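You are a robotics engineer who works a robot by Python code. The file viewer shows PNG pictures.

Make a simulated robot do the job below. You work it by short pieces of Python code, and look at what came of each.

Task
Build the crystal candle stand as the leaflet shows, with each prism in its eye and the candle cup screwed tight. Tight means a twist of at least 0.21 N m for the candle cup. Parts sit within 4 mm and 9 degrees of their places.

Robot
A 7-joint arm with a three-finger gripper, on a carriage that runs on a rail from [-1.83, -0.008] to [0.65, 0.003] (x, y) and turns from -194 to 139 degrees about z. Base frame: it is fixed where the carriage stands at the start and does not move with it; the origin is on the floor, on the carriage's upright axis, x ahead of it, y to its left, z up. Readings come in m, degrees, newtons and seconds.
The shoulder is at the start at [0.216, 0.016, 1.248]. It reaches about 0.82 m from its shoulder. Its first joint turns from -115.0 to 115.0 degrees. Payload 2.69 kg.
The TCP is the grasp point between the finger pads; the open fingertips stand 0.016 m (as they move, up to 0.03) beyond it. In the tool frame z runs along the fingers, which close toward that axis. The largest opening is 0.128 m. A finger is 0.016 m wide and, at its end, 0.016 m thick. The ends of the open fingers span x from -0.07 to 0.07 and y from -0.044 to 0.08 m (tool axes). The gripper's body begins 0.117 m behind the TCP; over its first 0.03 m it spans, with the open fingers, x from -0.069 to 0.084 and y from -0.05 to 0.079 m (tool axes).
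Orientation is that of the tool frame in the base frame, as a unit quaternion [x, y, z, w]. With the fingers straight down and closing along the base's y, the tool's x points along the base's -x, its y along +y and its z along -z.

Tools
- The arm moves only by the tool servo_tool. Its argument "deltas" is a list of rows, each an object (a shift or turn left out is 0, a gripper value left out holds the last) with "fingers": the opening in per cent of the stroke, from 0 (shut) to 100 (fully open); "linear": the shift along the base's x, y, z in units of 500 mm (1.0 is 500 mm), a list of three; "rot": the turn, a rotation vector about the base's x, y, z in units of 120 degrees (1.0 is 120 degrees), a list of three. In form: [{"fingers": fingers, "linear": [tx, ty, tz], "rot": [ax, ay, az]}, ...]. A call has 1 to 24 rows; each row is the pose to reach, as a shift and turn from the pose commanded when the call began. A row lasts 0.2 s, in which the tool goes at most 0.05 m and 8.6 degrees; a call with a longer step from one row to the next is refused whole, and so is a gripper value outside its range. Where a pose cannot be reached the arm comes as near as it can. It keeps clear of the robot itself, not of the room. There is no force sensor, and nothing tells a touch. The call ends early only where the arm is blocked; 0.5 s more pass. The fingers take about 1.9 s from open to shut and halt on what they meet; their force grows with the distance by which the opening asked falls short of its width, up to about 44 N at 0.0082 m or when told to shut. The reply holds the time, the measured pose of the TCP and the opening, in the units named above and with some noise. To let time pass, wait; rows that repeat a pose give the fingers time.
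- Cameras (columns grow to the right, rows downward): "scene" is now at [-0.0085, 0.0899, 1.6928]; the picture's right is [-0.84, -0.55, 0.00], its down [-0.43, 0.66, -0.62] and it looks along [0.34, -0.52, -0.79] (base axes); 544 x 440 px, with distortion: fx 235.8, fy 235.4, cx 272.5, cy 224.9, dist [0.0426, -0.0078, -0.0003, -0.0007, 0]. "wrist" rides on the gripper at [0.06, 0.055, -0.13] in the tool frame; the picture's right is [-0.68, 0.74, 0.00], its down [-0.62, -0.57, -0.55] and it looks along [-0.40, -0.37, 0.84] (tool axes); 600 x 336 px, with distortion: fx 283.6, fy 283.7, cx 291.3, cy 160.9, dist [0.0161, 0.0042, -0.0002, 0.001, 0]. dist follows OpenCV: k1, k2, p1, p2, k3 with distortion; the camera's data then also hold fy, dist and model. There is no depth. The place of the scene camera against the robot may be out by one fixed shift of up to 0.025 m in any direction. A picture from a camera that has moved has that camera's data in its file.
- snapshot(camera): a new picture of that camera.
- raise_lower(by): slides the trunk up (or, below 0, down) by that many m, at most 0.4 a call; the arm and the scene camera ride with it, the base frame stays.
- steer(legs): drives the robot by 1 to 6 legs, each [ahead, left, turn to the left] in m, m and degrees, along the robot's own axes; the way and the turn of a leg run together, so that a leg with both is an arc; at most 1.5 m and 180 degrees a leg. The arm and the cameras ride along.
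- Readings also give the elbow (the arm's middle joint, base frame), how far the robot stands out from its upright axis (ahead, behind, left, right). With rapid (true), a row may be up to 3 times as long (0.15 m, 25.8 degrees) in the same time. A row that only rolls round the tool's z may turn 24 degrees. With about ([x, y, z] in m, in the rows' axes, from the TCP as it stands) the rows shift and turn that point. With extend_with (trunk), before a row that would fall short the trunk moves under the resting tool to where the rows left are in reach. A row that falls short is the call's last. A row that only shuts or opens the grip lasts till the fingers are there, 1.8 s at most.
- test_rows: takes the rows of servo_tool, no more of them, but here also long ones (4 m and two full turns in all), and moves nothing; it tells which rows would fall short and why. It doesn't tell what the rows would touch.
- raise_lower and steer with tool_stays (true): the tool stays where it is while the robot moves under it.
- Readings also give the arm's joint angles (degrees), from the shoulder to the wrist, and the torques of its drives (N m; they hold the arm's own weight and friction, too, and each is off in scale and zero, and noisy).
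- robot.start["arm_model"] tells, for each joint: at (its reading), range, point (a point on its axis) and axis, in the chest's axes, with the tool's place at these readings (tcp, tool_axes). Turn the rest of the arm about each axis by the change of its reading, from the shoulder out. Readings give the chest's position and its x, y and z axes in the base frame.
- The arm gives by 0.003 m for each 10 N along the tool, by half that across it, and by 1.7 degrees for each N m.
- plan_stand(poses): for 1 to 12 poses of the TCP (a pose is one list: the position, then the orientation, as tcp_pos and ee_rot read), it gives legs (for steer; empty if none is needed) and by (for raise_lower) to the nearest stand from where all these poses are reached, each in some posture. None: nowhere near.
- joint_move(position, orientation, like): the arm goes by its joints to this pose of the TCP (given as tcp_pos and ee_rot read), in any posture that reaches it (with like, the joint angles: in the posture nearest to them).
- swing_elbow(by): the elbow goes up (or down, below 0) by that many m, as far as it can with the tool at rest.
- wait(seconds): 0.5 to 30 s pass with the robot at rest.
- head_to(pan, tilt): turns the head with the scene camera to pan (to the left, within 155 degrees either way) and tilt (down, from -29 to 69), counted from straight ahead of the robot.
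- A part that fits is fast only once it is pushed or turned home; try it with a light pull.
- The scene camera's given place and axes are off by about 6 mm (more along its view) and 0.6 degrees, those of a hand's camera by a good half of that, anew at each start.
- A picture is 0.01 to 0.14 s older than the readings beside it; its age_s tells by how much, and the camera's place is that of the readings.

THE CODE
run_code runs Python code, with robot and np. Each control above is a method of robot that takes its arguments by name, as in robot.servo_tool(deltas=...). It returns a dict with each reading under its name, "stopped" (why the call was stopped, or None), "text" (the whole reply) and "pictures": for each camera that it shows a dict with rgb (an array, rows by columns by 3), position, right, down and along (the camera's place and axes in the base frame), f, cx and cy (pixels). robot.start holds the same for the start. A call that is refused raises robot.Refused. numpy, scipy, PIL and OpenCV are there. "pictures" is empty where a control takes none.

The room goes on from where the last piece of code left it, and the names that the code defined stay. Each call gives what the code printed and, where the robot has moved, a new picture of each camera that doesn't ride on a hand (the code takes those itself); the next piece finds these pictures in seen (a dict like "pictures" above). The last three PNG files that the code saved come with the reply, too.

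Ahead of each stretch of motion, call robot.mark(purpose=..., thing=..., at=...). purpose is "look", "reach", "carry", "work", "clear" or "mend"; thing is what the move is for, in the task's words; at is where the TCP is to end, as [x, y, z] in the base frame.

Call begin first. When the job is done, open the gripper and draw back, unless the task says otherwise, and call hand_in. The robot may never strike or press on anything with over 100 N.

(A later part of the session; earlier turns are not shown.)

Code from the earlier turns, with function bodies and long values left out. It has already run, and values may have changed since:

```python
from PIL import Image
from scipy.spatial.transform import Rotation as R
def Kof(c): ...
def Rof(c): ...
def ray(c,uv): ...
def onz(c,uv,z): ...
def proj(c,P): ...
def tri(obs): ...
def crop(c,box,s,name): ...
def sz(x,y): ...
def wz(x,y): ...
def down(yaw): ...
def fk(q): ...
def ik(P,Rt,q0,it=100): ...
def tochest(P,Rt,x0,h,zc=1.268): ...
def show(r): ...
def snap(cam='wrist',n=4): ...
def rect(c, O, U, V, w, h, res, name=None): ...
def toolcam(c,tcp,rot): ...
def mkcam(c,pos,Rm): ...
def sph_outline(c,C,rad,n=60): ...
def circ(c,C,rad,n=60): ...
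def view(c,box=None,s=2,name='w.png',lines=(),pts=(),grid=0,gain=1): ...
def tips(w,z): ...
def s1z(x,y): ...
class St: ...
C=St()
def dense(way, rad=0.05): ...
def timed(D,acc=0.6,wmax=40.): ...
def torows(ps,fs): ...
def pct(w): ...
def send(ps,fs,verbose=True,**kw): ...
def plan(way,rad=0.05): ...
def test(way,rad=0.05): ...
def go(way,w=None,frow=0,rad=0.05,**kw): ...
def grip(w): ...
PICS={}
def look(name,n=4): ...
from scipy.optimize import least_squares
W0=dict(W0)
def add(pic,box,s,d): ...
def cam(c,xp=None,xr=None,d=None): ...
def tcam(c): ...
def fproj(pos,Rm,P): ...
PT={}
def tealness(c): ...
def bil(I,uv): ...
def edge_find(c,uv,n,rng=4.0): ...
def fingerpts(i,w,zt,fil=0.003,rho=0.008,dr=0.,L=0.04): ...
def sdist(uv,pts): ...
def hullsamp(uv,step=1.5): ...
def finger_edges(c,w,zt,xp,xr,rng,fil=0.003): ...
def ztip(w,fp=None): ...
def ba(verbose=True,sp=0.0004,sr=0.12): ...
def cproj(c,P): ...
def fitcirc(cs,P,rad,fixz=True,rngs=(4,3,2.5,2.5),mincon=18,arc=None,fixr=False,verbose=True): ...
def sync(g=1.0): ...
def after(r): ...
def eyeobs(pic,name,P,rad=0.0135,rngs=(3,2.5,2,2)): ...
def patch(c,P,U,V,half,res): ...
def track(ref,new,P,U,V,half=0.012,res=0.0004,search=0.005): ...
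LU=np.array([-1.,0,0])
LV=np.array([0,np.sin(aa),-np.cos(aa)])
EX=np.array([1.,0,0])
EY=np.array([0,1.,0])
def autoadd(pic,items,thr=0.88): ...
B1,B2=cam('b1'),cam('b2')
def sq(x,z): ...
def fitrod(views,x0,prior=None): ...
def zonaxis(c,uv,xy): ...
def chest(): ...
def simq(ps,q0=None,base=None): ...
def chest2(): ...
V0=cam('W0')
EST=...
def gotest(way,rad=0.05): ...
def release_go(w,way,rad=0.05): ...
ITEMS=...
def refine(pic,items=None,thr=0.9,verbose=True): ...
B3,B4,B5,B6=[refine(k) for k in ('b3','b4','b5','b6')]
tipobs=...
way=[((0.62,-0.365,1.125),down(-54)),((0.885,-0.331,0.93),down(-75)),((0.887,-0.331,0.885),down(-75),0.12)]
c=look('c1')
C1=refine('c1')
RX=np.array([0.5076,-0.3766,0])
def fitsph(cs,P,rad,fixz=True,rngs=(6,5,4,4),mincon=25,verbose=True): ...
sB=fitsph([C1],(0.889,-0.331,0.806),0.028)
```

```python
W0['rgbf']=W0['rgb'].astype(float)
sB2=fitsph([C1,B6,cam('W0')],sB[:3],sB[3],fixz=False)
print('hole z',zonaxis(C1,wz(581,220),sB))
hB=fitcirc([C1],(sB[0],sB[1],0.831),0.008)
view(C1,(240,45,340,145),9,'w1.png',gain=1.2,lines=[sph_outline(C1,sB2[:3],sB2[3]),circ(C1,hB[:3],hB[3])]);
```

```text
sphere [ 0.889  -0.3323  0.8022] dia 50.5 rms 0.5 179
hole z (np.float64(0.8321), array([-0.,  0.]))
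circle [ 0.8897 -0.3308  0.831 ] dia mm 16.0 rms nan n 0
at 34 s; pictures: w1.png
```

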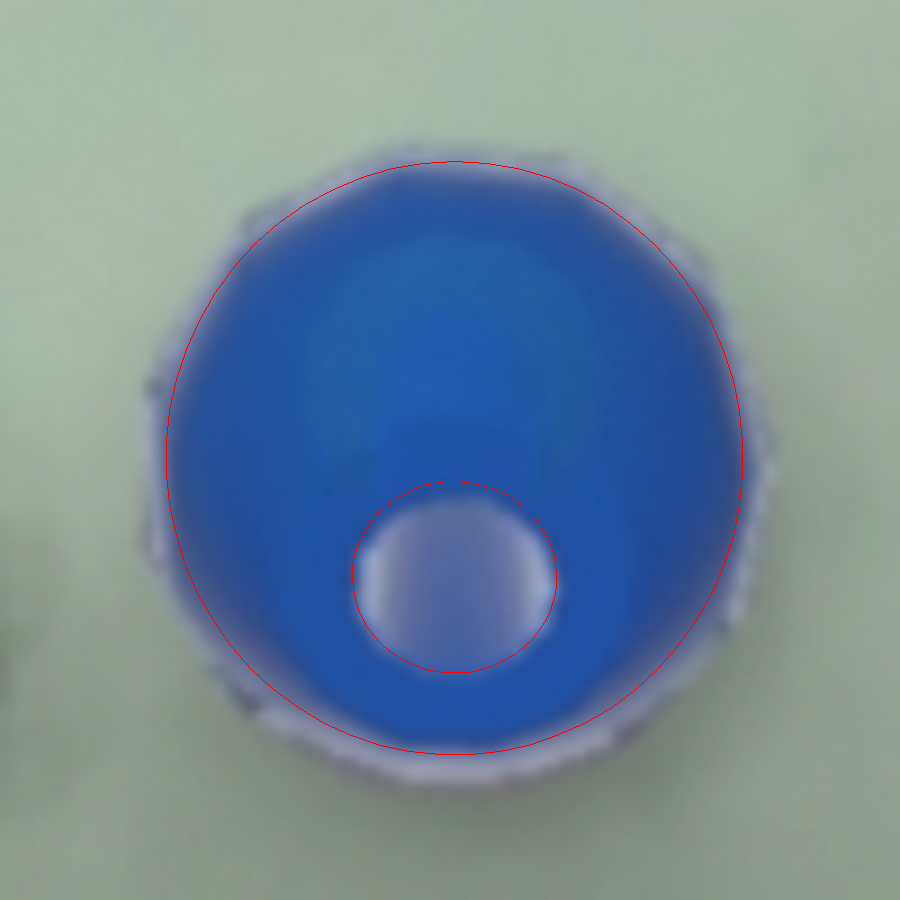

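```python
PB=onz(C1,(290.6,96.4),0.8045);print(PB)
sync(0.7)
way=[((PB[0],PB[1],0.865),down(-75),0.06),((PB[0],PB[1],0.8245),down(-75),0.05)]
gotest(way);go(way,rad=0.01)
c=look('c2');C2=refine('c2')
view(C2,(210,70,370,220),6,'w1.png',gain=1.2,grid=10,pts=[cproj(C2,PB)]);
```

```text
[ 0.8898 -0.3318  0.8045]
t 36.1 rows 7 tcp [0.8887, -0.3336, 0.8225] err mm [-1.1 -1.8 -2. ] deg [ 0.11 -0.23 -0.05] grip 0.0876 q [-55.8, 35.1, 74.8, 78.4, -7.4, 30.9, 27.1] tq [-0.39, 0.12, -17.57, -3.04, 0.05, -0.04, -0.01] chest z 1.2531 stopped None
c2 no features
at 36 s; pictures: scene, w1.png
```

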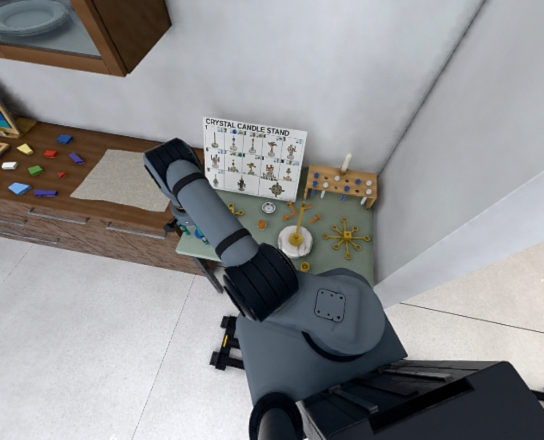

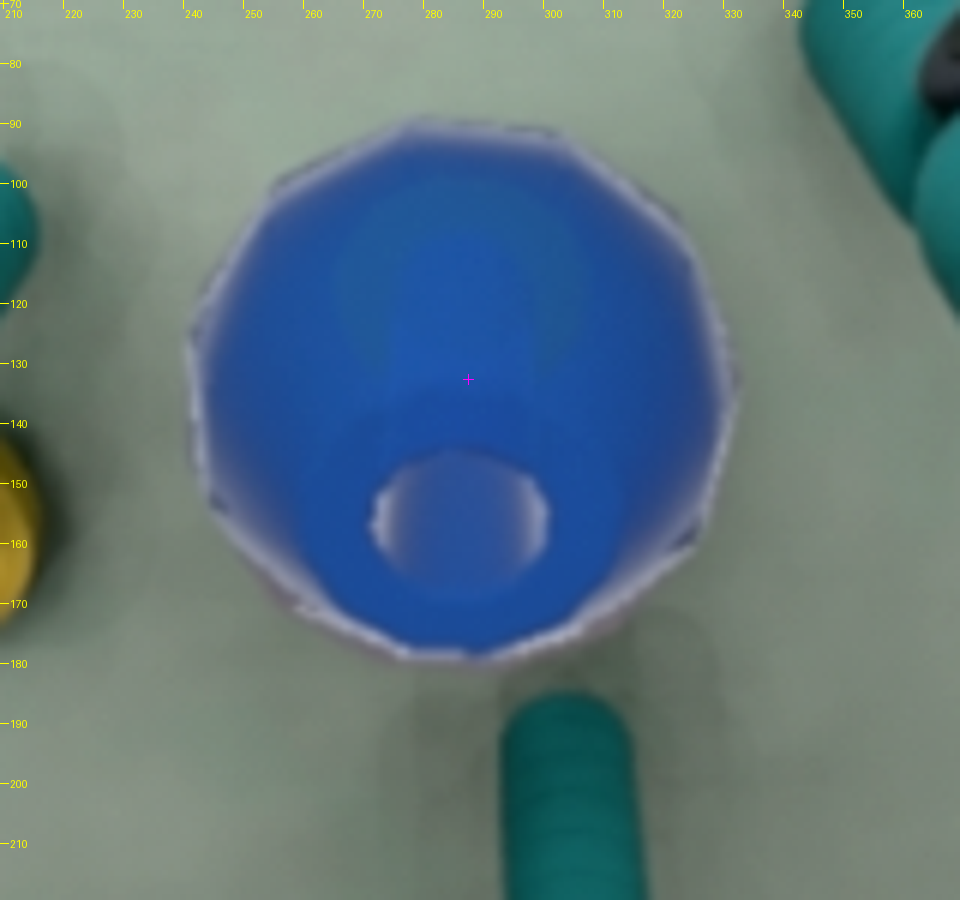

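```python
print(tri([(C1,(290.6,96.4)),(C2,(285.7,134.3))]),tri([(C1,(290.4,109.3)),(C2,(286,157))]))
PB=onz(C2,(285.7,134.3),0.8035);print(PB)
sync(0.7)
send([(np.array([PB[0],PB[1],0.8235]),down(-75))]*4,[pct(0.0475)]*4)
c=look('c3');C3=cam('c3')
view(C3,(210,70,370,220),6,'w1.png',gain=1.4,grid=10,lines=[circ(tcam(c),(0,0,-0.003),0.0075)]);
```

```text
(array([ 0.8907, -0.3289,  0.8124]), [array([-0.6, -0.1]), array([0.9, 0.1])]) (array([ 0.8905, -0.3295,  0.8352]), [array([-0.3, -0. ]), array([0.4, 0. ])])
[ 0.8881 -0.3327  0.8035]
t 37.0 rows 4 tcp [0.8887, -0.3324, 0.8244] err mm [0.6 0.3 0.9] deg [ 0.04 -0.32 -0.05] grip 0.0538 q [-55.9, 35.3, 74.5, 78.8, -7.4, 30.7, 27.0] tq [0.0, -0.06, -16.73, -3.44, 0.11, 0.09, -0.06] chest z 1.2531 stopped None
at 37 s; pictures: scene, w1.png
```

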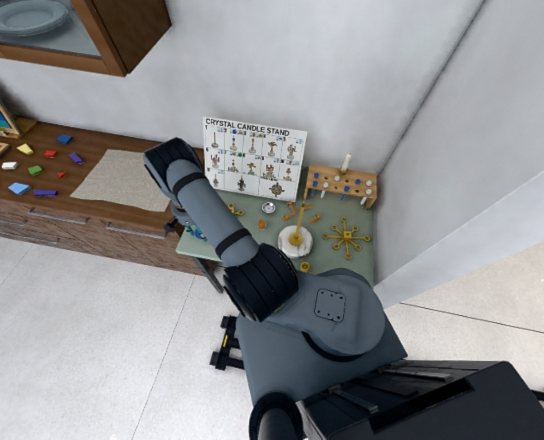

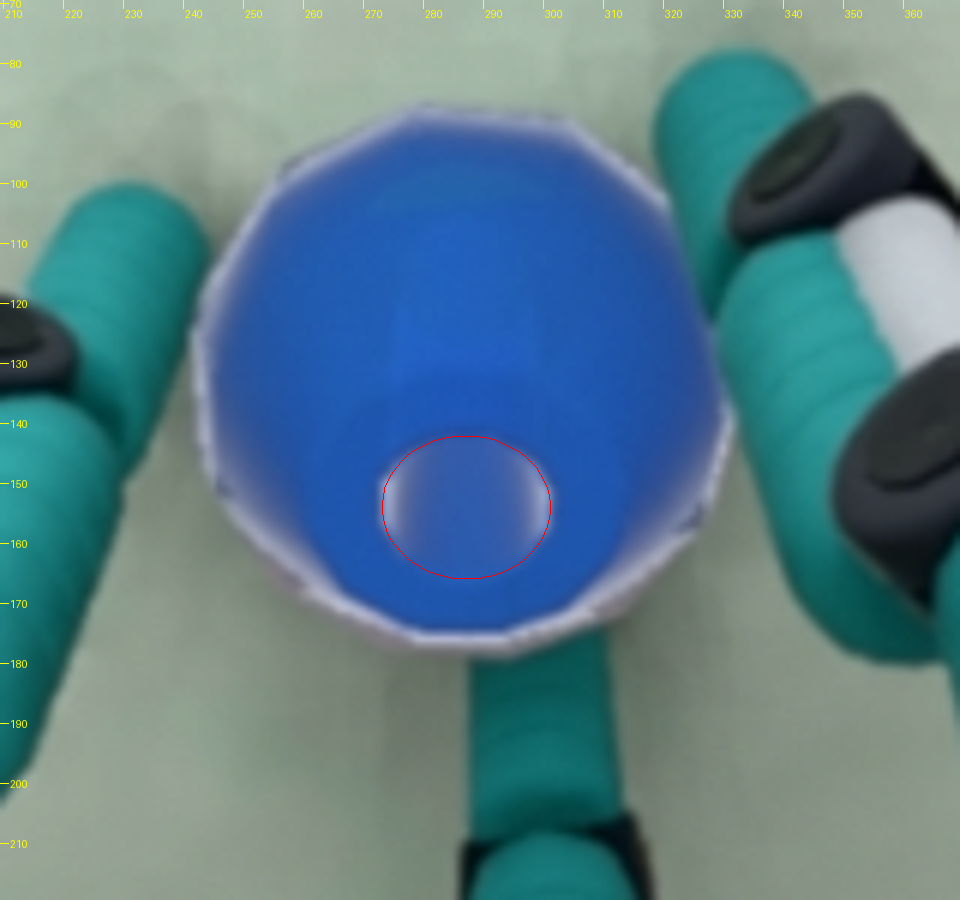

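```python
def ref_pose(c):
    d=c.get('adj',np.zeros(6));return c['tcp']+d[:3],R.from_rotvec(d[3:])*c['rot']
def syncpic(c,g=1.0):
    p,r=ref_pose(c);C.p=C.p+g*(p-C.p);C.r=R.from_rotvec(g*(r*C.r.inv()).as_rotvec())*C.r
    print('pose vs rod mm',((p-RX)[:2]*1e3).round(2),'z',p[2].round(4))
robot.mark(purpose='carry',thing='blue bead',at=[RX[0],RX[1],0.968])
way=[((C.p[0]-0.005,C.p[1],0.90),down(-75),0.12),((0.62,-0.365,1.145),down(-52)),(RX+[0,0,1.145],down(-47),0.15,0.015),(RX+[0,0,1.125],down(-47),0.04)]
gotest(way);go(way)
c=look('c4');C4=refine('c4');syncpic(c,0.8)
view(C4,(190,0,390,220),4,'w1.png',gain=1.3,lines=[circ(tcam(c),(0,0,-0.003),0.0075)]);
```

```text
t 41.2 rows 18 tcp [0.508, -0.3771, 1.1255] err mm [ 0.4 -0.5  0.5] deg [-0.15 -0.06  0.08] grip 0.0533 q [-30.1, 67.6, 3.8, 129.2, -14.4, 54.9, -65.7] tq [-0.35, -0.03, -8.4, -4.94, -0.05, 0.07, 0.02] chest z 1.2559 stopped None
c4 14 adj mm [ 0.36  0.59 -0.27] deg [ 0.16 -0.09 -0.  ] rms 0.14
pose vs rod mm [0.76 0.09] z 1.1252
at 41 s; pictures: scene, w1.png
```

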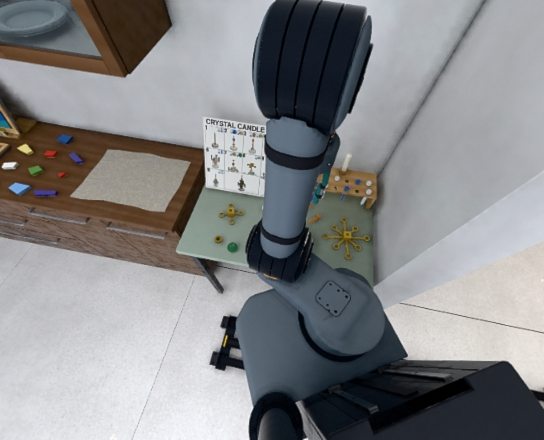

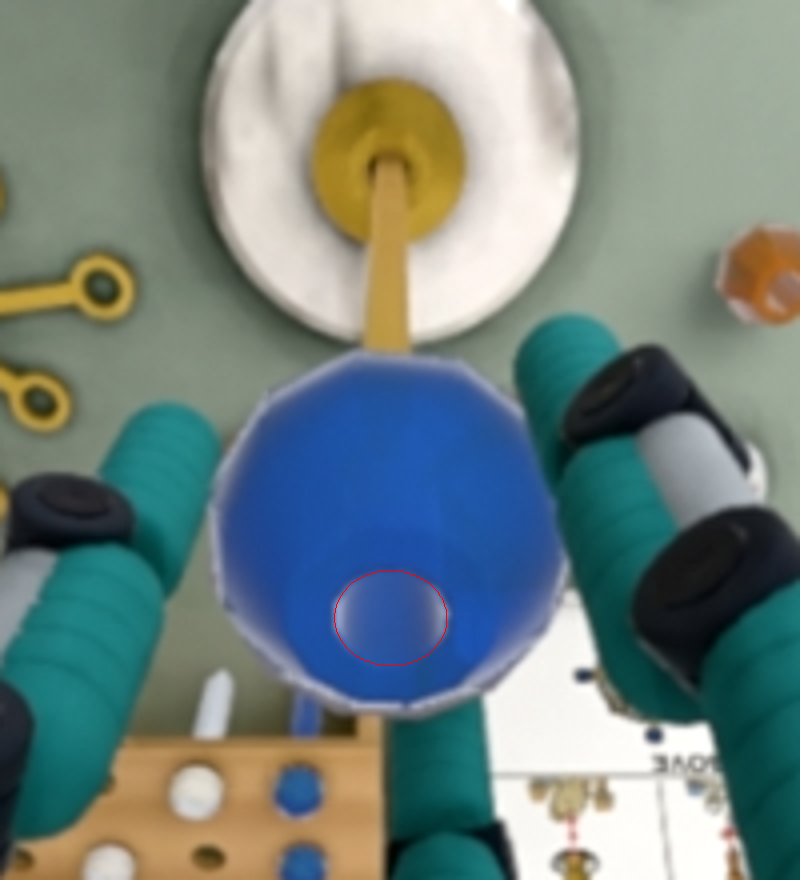

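```python
go([(RX+[0,0,1.11],down(-47),0.04),(RX+[0,0,1.055],down(-47),0.028)],rad=0.004)
c=look('c5');C5=refine('c5');syncpic(c,0.5)
view(C5,(190,30,390,230),4,'w1.png',gain=1.3,lines=[circ(tcam(c),(0,0,-0.003),0.0075),circ(C5,RX+[0,0,1.071],0.003)]);
```

```text
t 44.1 rows 13 tcp [0.5065, -0.3772, 1.0562] err mm [-1.1 -0.6  1.2] deg [-0.01  0.26 -0.03] grip 0.0533 q [-31.9, 69.7, 15.2, 135.7, -9.0, 33.6, -59.4] tq [-0.33, 0.5, -9.55, -2.89, -0.08, 0.32, -0.02] chest z 1.2559 stopped None
c5 12 adj mm [ 0.39 -0.44 -0.62] deg [-0.09 -0.01 -0.02] rms 0.14
pose vs rod mm [-0.71 -1.04] z 1.0556
at 44 s; pictures: scene, w1.png
```

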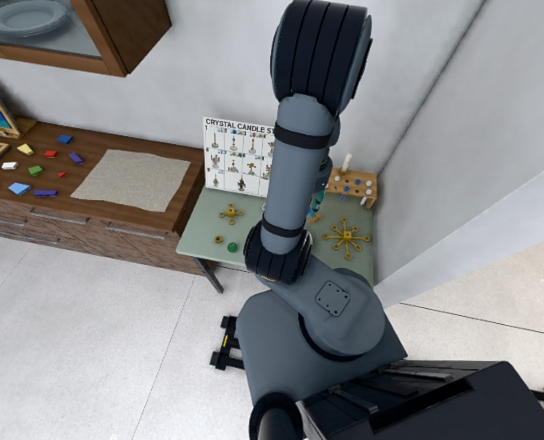

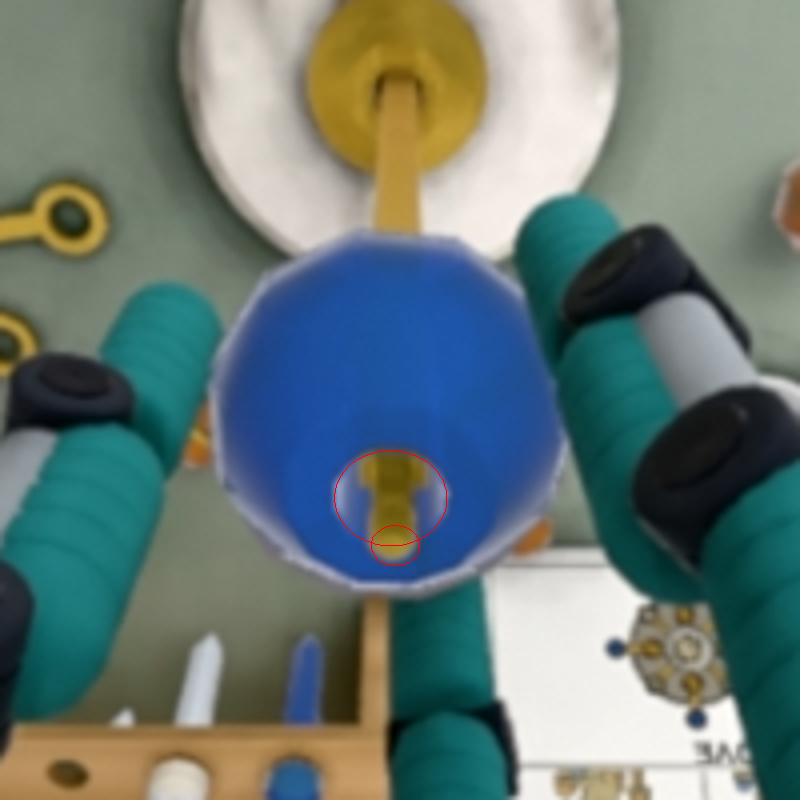

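```python
go([(RX+[0,0,0.967],down(-47),0.045)])
robot.mark(purpose='clear',thing='blue bead',at=[RX[0],RX[1],1.12])
release_go(0.066,[(RX+[0,0,1.125],down(-47),0.12)])
c=look('c6');C6=refine('c6');syncpic(c,0.3)
view(C6,None,2,'w1.png',gain=1.2,lines=[circ(C6,RX+[0,0,1.071],0.003)]);
for cc in (C1,C2,C3): print(cproj(cc,EST['ring1']),cproj(cc,EST['ring2']))
Image.fromarray(np.hstack([np.array(view(C1,(5,155,75,215),9,None,grid=10,gain=1.2)),np.array(view(C1,(185,90,255,150),9,None,grid=10,gain=1.2))])).save('w2.png')
view(C2,(0,60,300,280),4,'w3.png',gain=1.2,grid=10);
```

```text
t 46.6 rows 11 tcp [0.5077, -0.3777, 0.9667] err mm [ 0.1 -1.1 -0.3] deg [ 0.05  0.11 -0.03] grip 0.0533 q [-37.1, 75.8, 34.8, 135.5, -3.6, 11.2, -54.1] tq [-0.49, 0.57, -11.21, -1.22, -0.1, 0.86, 0.04] chest z 1.2563 stopped None
t 49.3 rows 9 tcp [0.506, -0.3741, 1.1252] err mm [-1.6  2.5  0.2] deg [-0.06  0.15 -0.03] grip 0.0666 q [-30.1, 67.5, 3.6, 129.6, -14.7, 54.4, -65.1] tq [0.58, -0.27, -7.44, -4.64, -0.04, 0.18, 0.04] chest z 1.2561 stopped None
c6 12 adj mm [ 0.48 -1.15 -0.74] deg [-0.18 -0.01  0.01] rms 0.15
pose vs rod mm [-1.12  1.35] z 1.1245
[209.8674 118.1545] [ 32.1179 183.546 ]
[184.7199 155.6435] [-35.1395 232.4194]
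[186.4961 155.5696] [-31.9292 231.9672]
at 49 s; pictures: scene, w1.png, w2.png, w3.png
```

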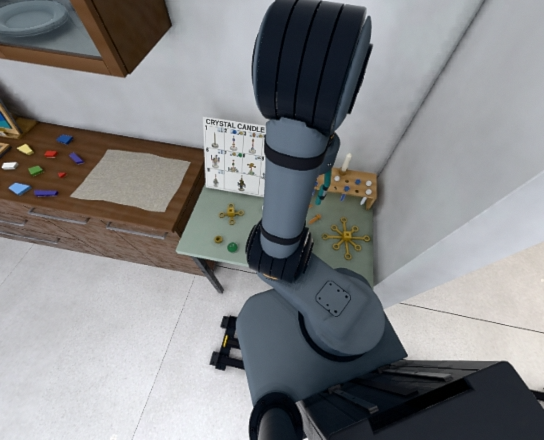

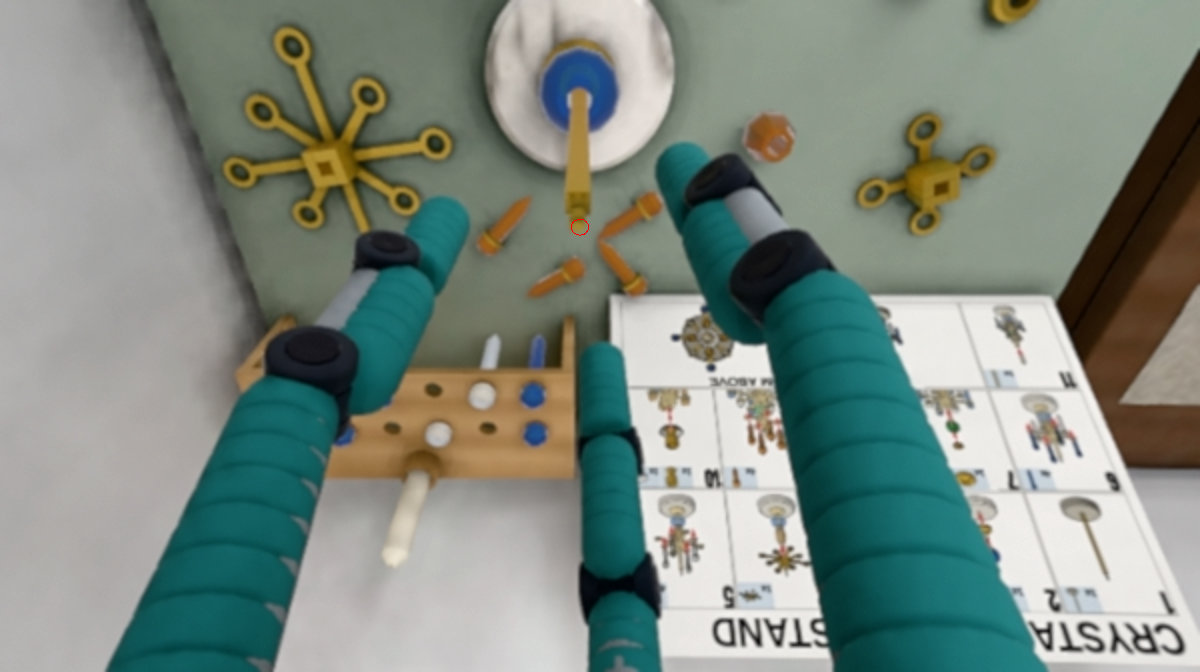

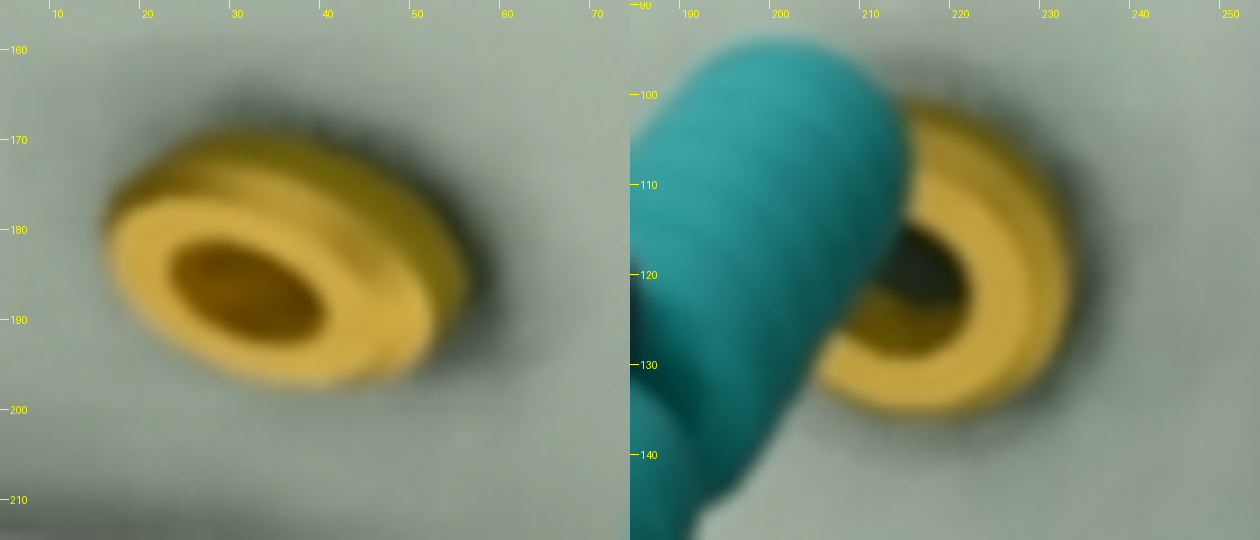

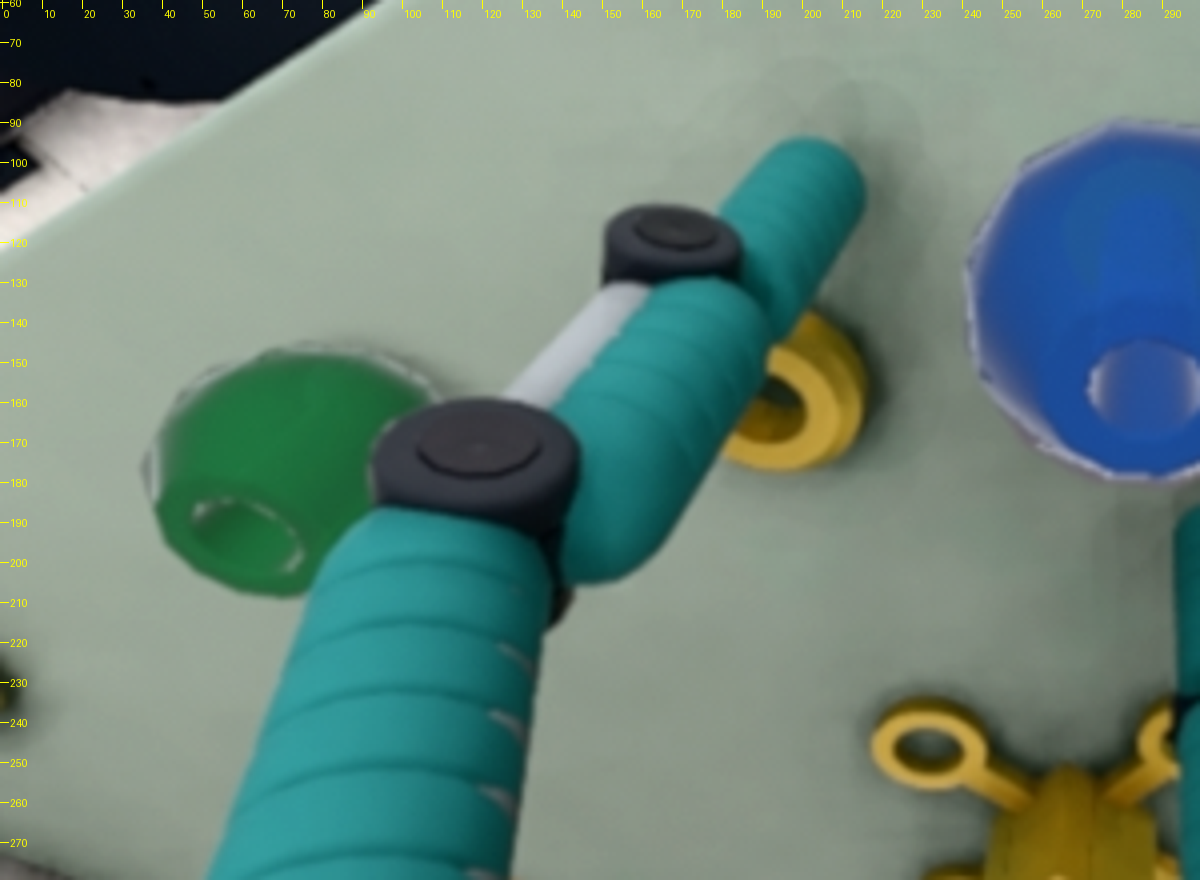

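```python
r2=fitcirc([C1],(0.6135,-0.299,0.792),0.0075);r2=fitcirc([C1,cam('W0')],r2[:3],0.0075,fixz=False)
r1=fitcirc([C1,C2,C6,B6],(0.817,-0.322,0.792),0.0075,fixz=False)
for P in (r1,r2): print('outer',fitcirc([C1],(P[0],P[1],0.787),0.017,rngs=(4,4,3,3)))
way=[((0.60,-0.31,1.125),down(-47)),((0.6135,-0.299,0.95),down(-47)),((0.6135,-0.299,0.812),down(-47))]
_=test(way)
for o in simq(plan(way)): print(o)
```

```text
circle [ 0.615  -0.3007  0.792 ] dia mm 14.8 rms 0.05 n 72
circle [ 0.6141 -0.3008  0.7913] dia mm 14.6 rms 0.19 n 144
circle [ 0.8184 -0.3251  0.7935] dia mm 14.8 rms 0.27 n 106
circle [ 0.8174 -0.3234  0.787 ] dia mm 34.5 rms 0.29 n 42
outer [ 0.8174 -0.3234  0.787   0.0172]
circle [ 0.6132 -0.3007  0.787 ] dia mm 31.9 rms 0.57 n 72
outer [ 0.6132 -0.3007  0.787   0.016 ]
12 every row is in reach
(array([-32.,  67.,   3., 131., -14.,  54., -63.]), True)
(array([-36.,  67.,   2., 133., -14.,  53., -59.]), True)
(array([-41.,  65.,   0., 135., -14.,  52., -51.]), True)
(array([-46.,  65.,   4., 138., -11.,  44., -44.]), True)
(array([-48.,  66.,  11., 142.,  -8.,  31., -39.]), True)
(array([-50.,  67.,  20., 144.,  -4.,  18., -35.]), True)
(array([-52.,  69.,  31., 144.,  -1.,   6., -32.]), True)
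(array([-54.,  70.,  41., 143.,   1.,  -4., -29.]), True)
(array([-55.,  72.,  51., 139.,   3., -12., -27.]), True)
(array([-56.,  73.,  60., 135.,   4., -17., -26.]), True)
(array([-56.,  73.,  67., 130.,   5., -20., -25.]), True)
(array([-56.,  73.,  69., 129.,   5., -21., -25.]), True)
at 49 s; pictures: scene
```

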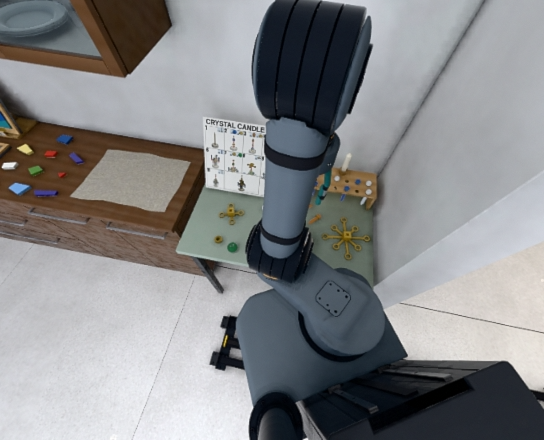

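```python
robot.mark(purpose='reach',thing='brass ring',at=[0.6145,-0.3007,0.812])
way=[((0.6145,-0.3007,1.12),down(-47),0.18),((0.6145,-0.3007,0.86),down(-47),0.14)]
gotest(way,0.04);go(way,rad=0.04)
c=look('d1');D1=refine('d1')
r2=fitcirc([D1],(0.6145,-0.3007,0.792),0.0075)
r2b=fitcirc([D1,C1],r2[:3],0.0075,fixz=False)
view(D1,None,2,'w1.png',gain=1.2,lines=[circ(D1,r2[:3],r2[3]),circ(D1,[r2[0],r2[1],0.788],0.017),circ(D1,RX+[0,0,0.8043],0.069)]);
```

```text
t 52.5 rows 14 tcp [0.6147, -0.2999, 0.8584] err mm [ 0.2  0.8 -1.6] deg [ 0.15  0.06 -0.13] grip 0.0666 q [-64.1, 82.3, 58.0, 129.6, 2.2, -8.6, -29.4] tq [-0.17, 0.19, -12.51, -1.11, -0.06, -0.02, 0.08] chest z 1.2523 stopped None
d1 2 adj mm [-0.07 -0.45  0.54] deg [-0.09  0.13  0.09] rms 0.19
circle [ 0.6144 -0.3013  0.792 ] dia mm 14.9 rms 0.07 n 72
circle [ 0.6144 -0.3013  0.7918] dia mm 14.9 rms 0.22 n 144
at 53 s; pictures: scene, w1.png
```

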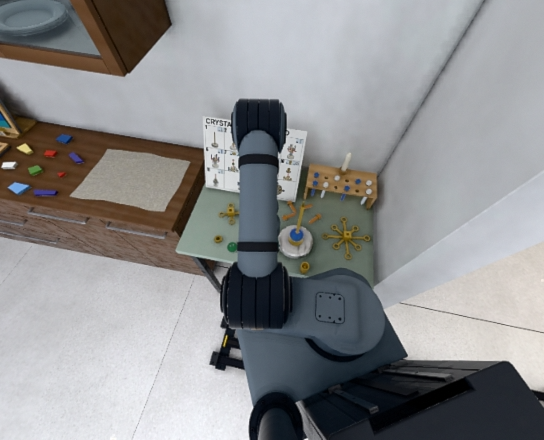

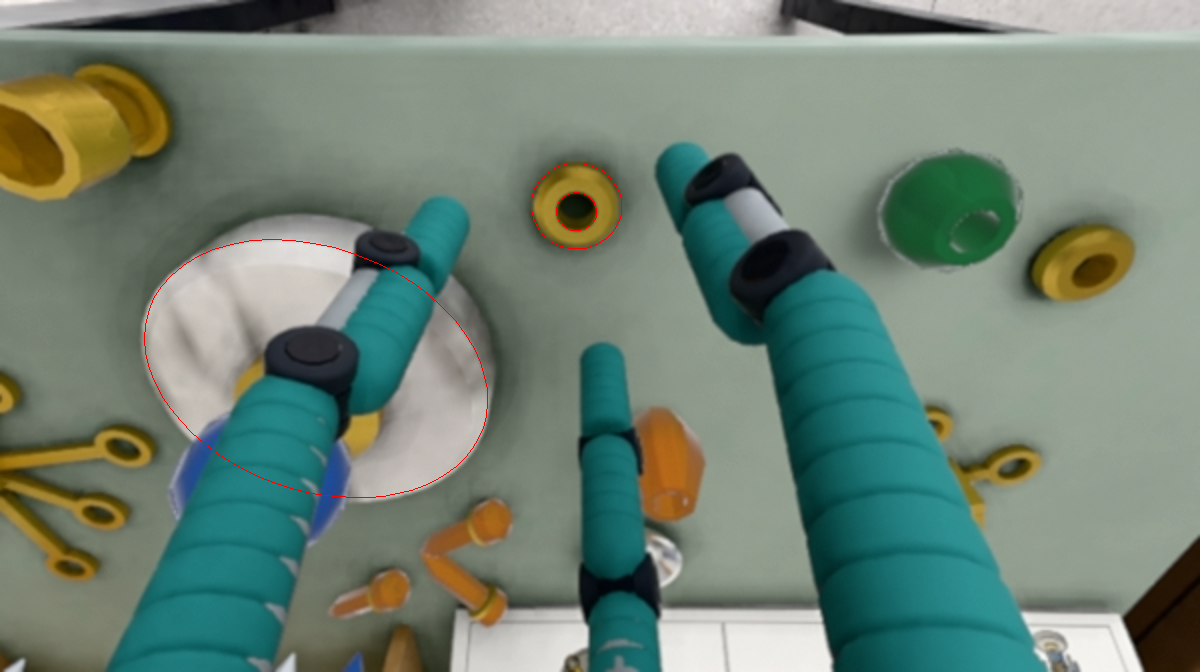

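```python
def descend_grip(way,w,rad=0.01,n=1):
    gotest(way,rad);ps=plan(way,rad);fs=[C.f]*len(ps)
    ps+=[ps[-1]]*(n+1);fs+=[C.f]+[pct(w)]*n
    return send(ps,fs)
sync(0.5)
descend_grip([((0.6144,-0.3011,0.812),down(-47),0.04)],0.029)
c=look('d2');D2=refine('d2')
zt=c['tcp'][2]-0.792
h=fitcirc([tcam(c)],(0,0,zt),0.0075)
view(D2,(210,70,370,220),6,'w1.png',gain=1.3,lines=[circ(tcam(c),h[:3],h[3])]);
```

```text
t 55.2 rows 9 tcp [0.6135, -0.3009, 0.8139] err mm [-0.9  0.2  1.9] deg [ 0.15  0.06 -0.13] grip 0.0314 q [-63.8, 82.2, 67.8, 124.0, 3.3, -13.4, -28.2] tq [-0.1, 0.06, -12.95, -0.18, 0.02, 0.06, -0.02] chest z 1.2523 stopped None
d2 no features
circle [-0.0002 -0.0002  0.0219] dia mm 15.1 rms 0.09 n 72
at 55 s; pictures: scene, w1.png
```

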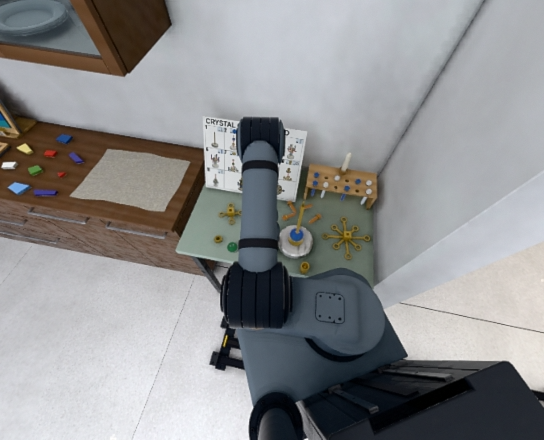

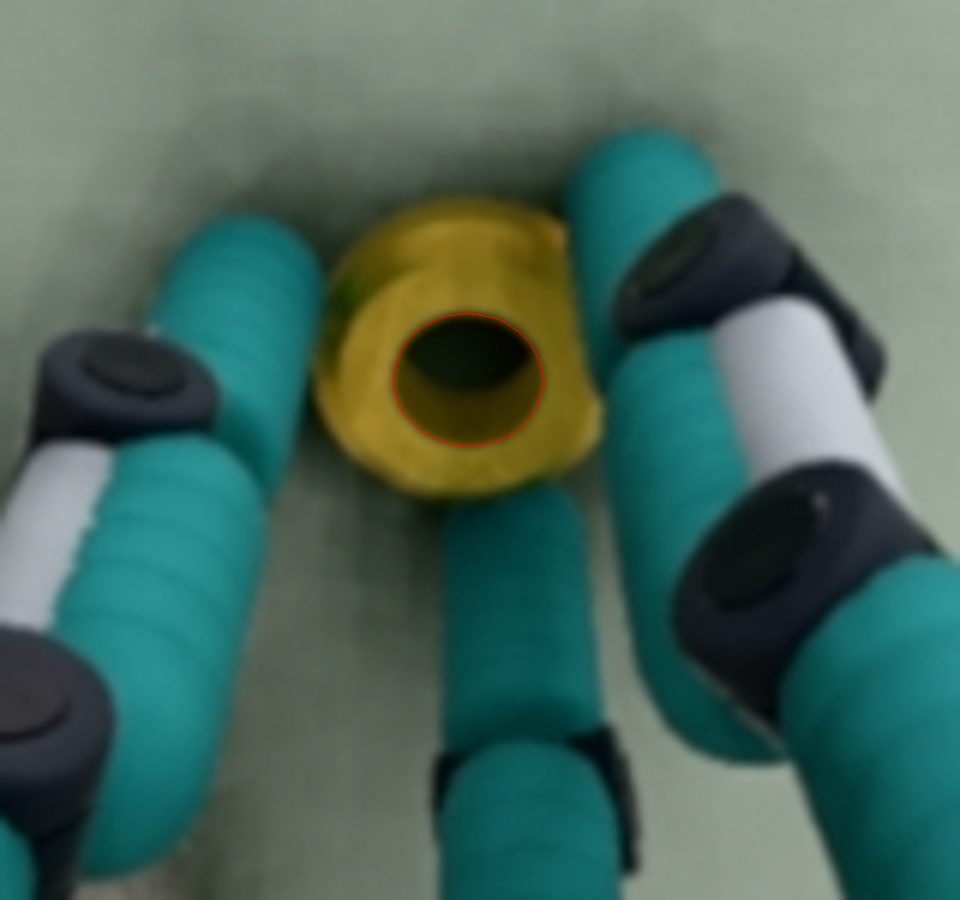

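```python
print('ring2',fitcirc([D1],(0.6144,-0.3013,0.786),0.0165,rngs=(3,3,2.5)))
r1=fitcirc([D1,C1,C2],(0.818,-0.3245,0.792),0.0075,fixz=False)
print('ring1',fitcirc([D1],(r1[0],r1[1],0.786),0.0165,rngs=(3,3,2.5)))
Image.fromarray(np.hstack([np.array(view(D1,(255,70,325,135),9,None,gain=1.2,lines=[circ(D1,(0.6144,-0.3013,z),r) for z,r in ((0.786,0.016),(0.792,0.0128))])),np.array(view(D1,(505,100,575,165),9,None,gain=1.2,lines=[circ(D1,(r1[0],r1[1],z),r) for z,r in ((0.786,0.016),(0.792,0.0128))]))])).save('w2.png')
```

```text
circle [ 0.6142 -0.3017  0.786 ] dia mm 31.8 rms 0.24 n 72
ring2 [ 0.6142 -0.3017  0.786   0.0159]
circle [ 0.817  -0.3257  0.7911] dia mm 15.2 rms 0.28 n 160
circle [ 0.8188 -0.3264  0.786 ] dia mm 32.4 rms 0.22 n 72
ring1 [ 0.8188 -0.3264  0.786   0.0162]
at 55 s; pictures: w2.png
```

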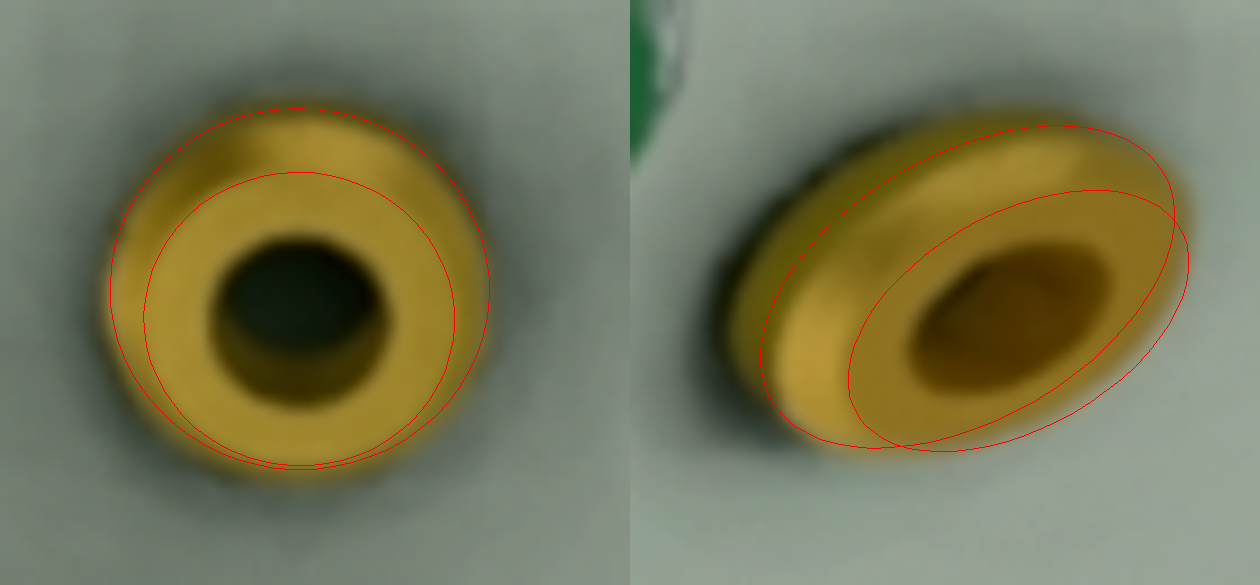

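```python
robot.mark(purpose='carry',thing='brass ring',at=[RX[0],RX[1],0.968])
way=[((C.p[0],C.p[1],0.84),down(-47),0.07,0.005),((C.p[0]-0.005,C.p[1]-0.005,1.135),down(-47),0.16),(RX+[0,0,1.135],down(-47),0.12,0.012),(RX+[0,0,1.113],down(-47),0.04)]
gotest(way,0.04);go(way,rad=0.04)
c=look('d3');D3=refine('d3');syncpic(c,0.6)
h=fitcirc([tcam(c)],(0,0,zt),0.0075)
view(D3,(210,30,370,200),6,'w1.png',gain=1.3,lines=[circ(tcam(c),h[:3],h[3])]);
```

```text
t 59.4 rows 19 tcp [0.5078, -0.3772, 1.1138] err mm [ 0.2 -0.6  0.8] deg [ 0.15  0.06 -0.13] grip 0.0314 q [-37.9, 76.7, 9.0, 125.5, -14.1, 53.3, -66.2] tq [-0.76, -0.18, -8.87, -4.51, 0.03, 0.0, 0.04] chest z 1.2535 stopped None
d3 16 adj mm [ 0.19 -0.05 -0.66] deg [ 0.02 -0.06 -0.  ] rms 0.15
pose vs rod mm [ 0.39 -0.65] z 1.1131
circle [0.0004 0.0002 0.0219] dia mm 14.8 rms 0.45 n 72
at 59 s; pictures: scene, w1.png
```

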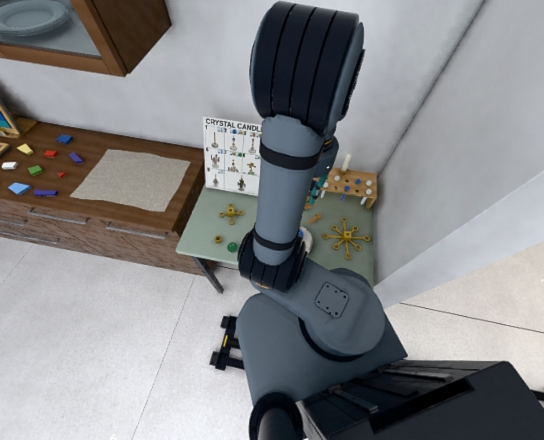

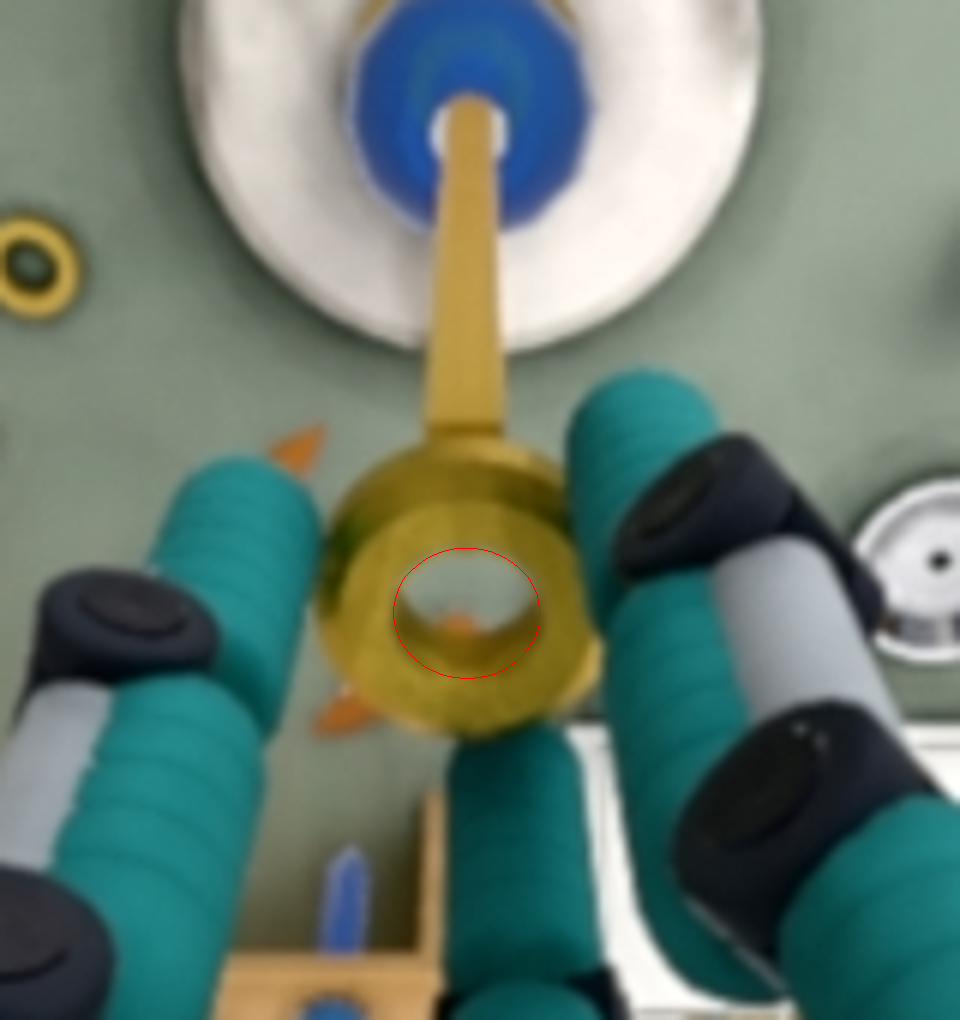

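```python
go([(RX+[0,0,1.095],down(-47),0.04),(RX+[0,0,1.060],down(-47),0.025)],rad=0.004)
c=look('d4');D4=refine('d4');syncpic(c,0.5)
view(D4,(210,50,370,200),6,'w1.png',gain=1.3,lines=[circ(tcam(c),(0,0,zt),0.0075),circ(D4,RX+[0,0,1.071],0.003)]);
```

```text
t 61.8 rows 10 tcp [0.5079, -0.3762, 1.0605] err mm [0.3 0.4 0.5] deg [ 0.06 -0.15 -0.18] grip 0.0314 q [-42.4, 81.8, 18.2, 127.8, -10.2, 39.6, -62.9] tq [-0.21, -0.13, -10.31, -3.79, -0.08, -0.05, 0.06] chest z 1.2531 stopped None
d4 15 adj mm [-0.22 -0.43  0.07] deg [-0.14  0.15  0.07] rms 0.13
pose vs rod mm [ 0.08 -0.03] z 1.0606
at 62 s; pictures: scene, w1.png
```

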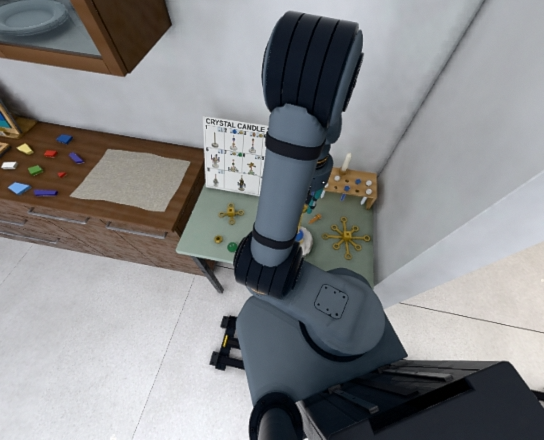

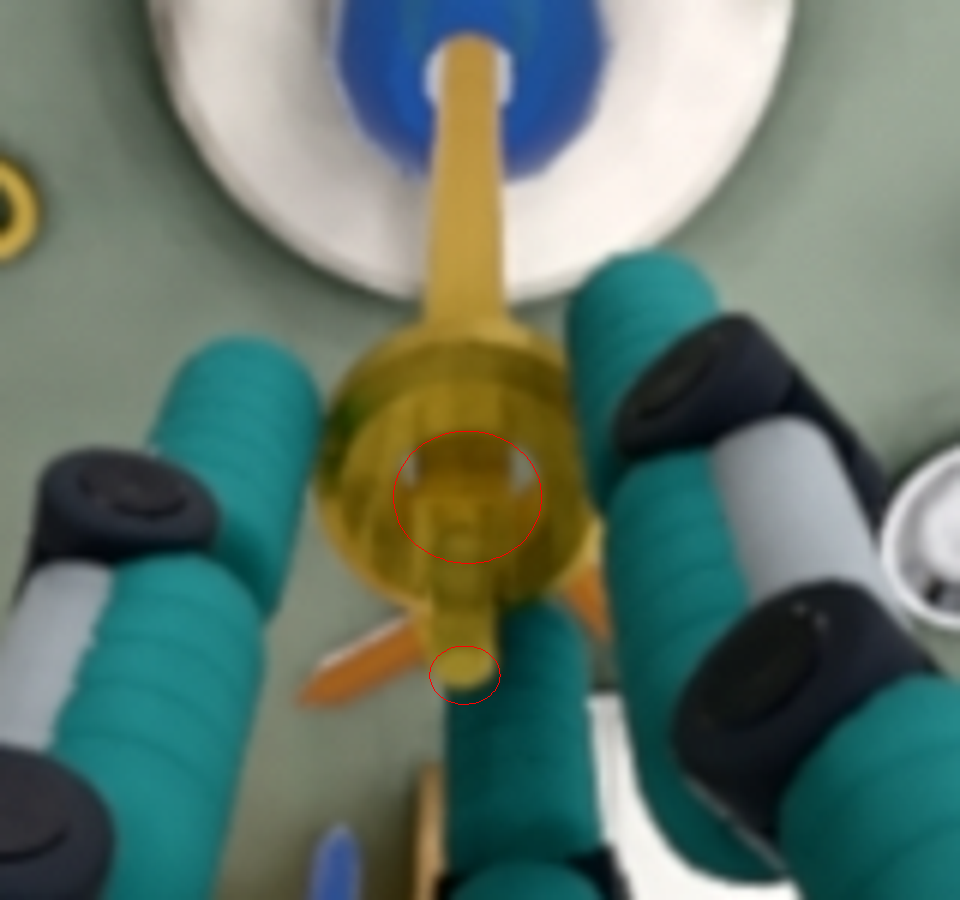

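```python
RX=RX+[0,0.0004,0]
go([(RX+[0,0,0.967],down(-47),0.05)])
robot.mark(purpose='clear',thing='brass ring',at=[RX[0],RX[1],1.12])
release_go(0.068,[(RX+[0,0,1.122],down(-47),0.12)])
c=look('d5');D5=refine('d5')
view(D5,(230,0,410,160),6,'w1.png',gain=1.2,lines=[circ(D5,RX+[0,0,1.071],0.003)],grid=10);
print('amber hole',tri([(D1,wz(672,503)),(B5,wz(861,231))]))
view(D1,(290,190,380,280),10,'w2.png',gain=1.2,grid=10);
view(B5,(380,70,470,150),10,'w3.png',gain=1.2,grid=10);
```

```text
t 64.1 rows 10 tcp [0.5085, -0.3767, 0.9666] err mm [ 0.9 -0.5 -0.4] deg [-0.05 -0.11 -0.18] grip 0.0314 q [-45.1, 84.8, 35.9, 129.9, -3.9, 16.4, -57.2] tq [-0.52, 0.37, -11.84, -1.6, -0.15, 0.71, 0.0] chest z 1.2531 stopped None
t 67.0 rows 9 tcp [0.5077, -0.3756, 1.1231] err mm [0.1 0.6 1.1] deg [-0.16  0.2  -0.03] grip 0.068 q [-37.9, 76.8, 7.5, 124.7, -14.8, 55.7, -67.1] tq [0.38, 0.24, -8.84, -4.34, -0.06, 0.17, -0.01] chest z 1.253 stopped None
d5 11 adj mm [ 0.31 -0.57 -0.96] deg [-0.07 -0.15 -0.07] rms 0.14
amber hole (array([ 0.6552, -0.4187,  0.8281]), [array([-0.9, -0.7]), array([0.8, 0.4])])
at 67 s; pictures: scene, w1.png, w2.png, w3.png
```

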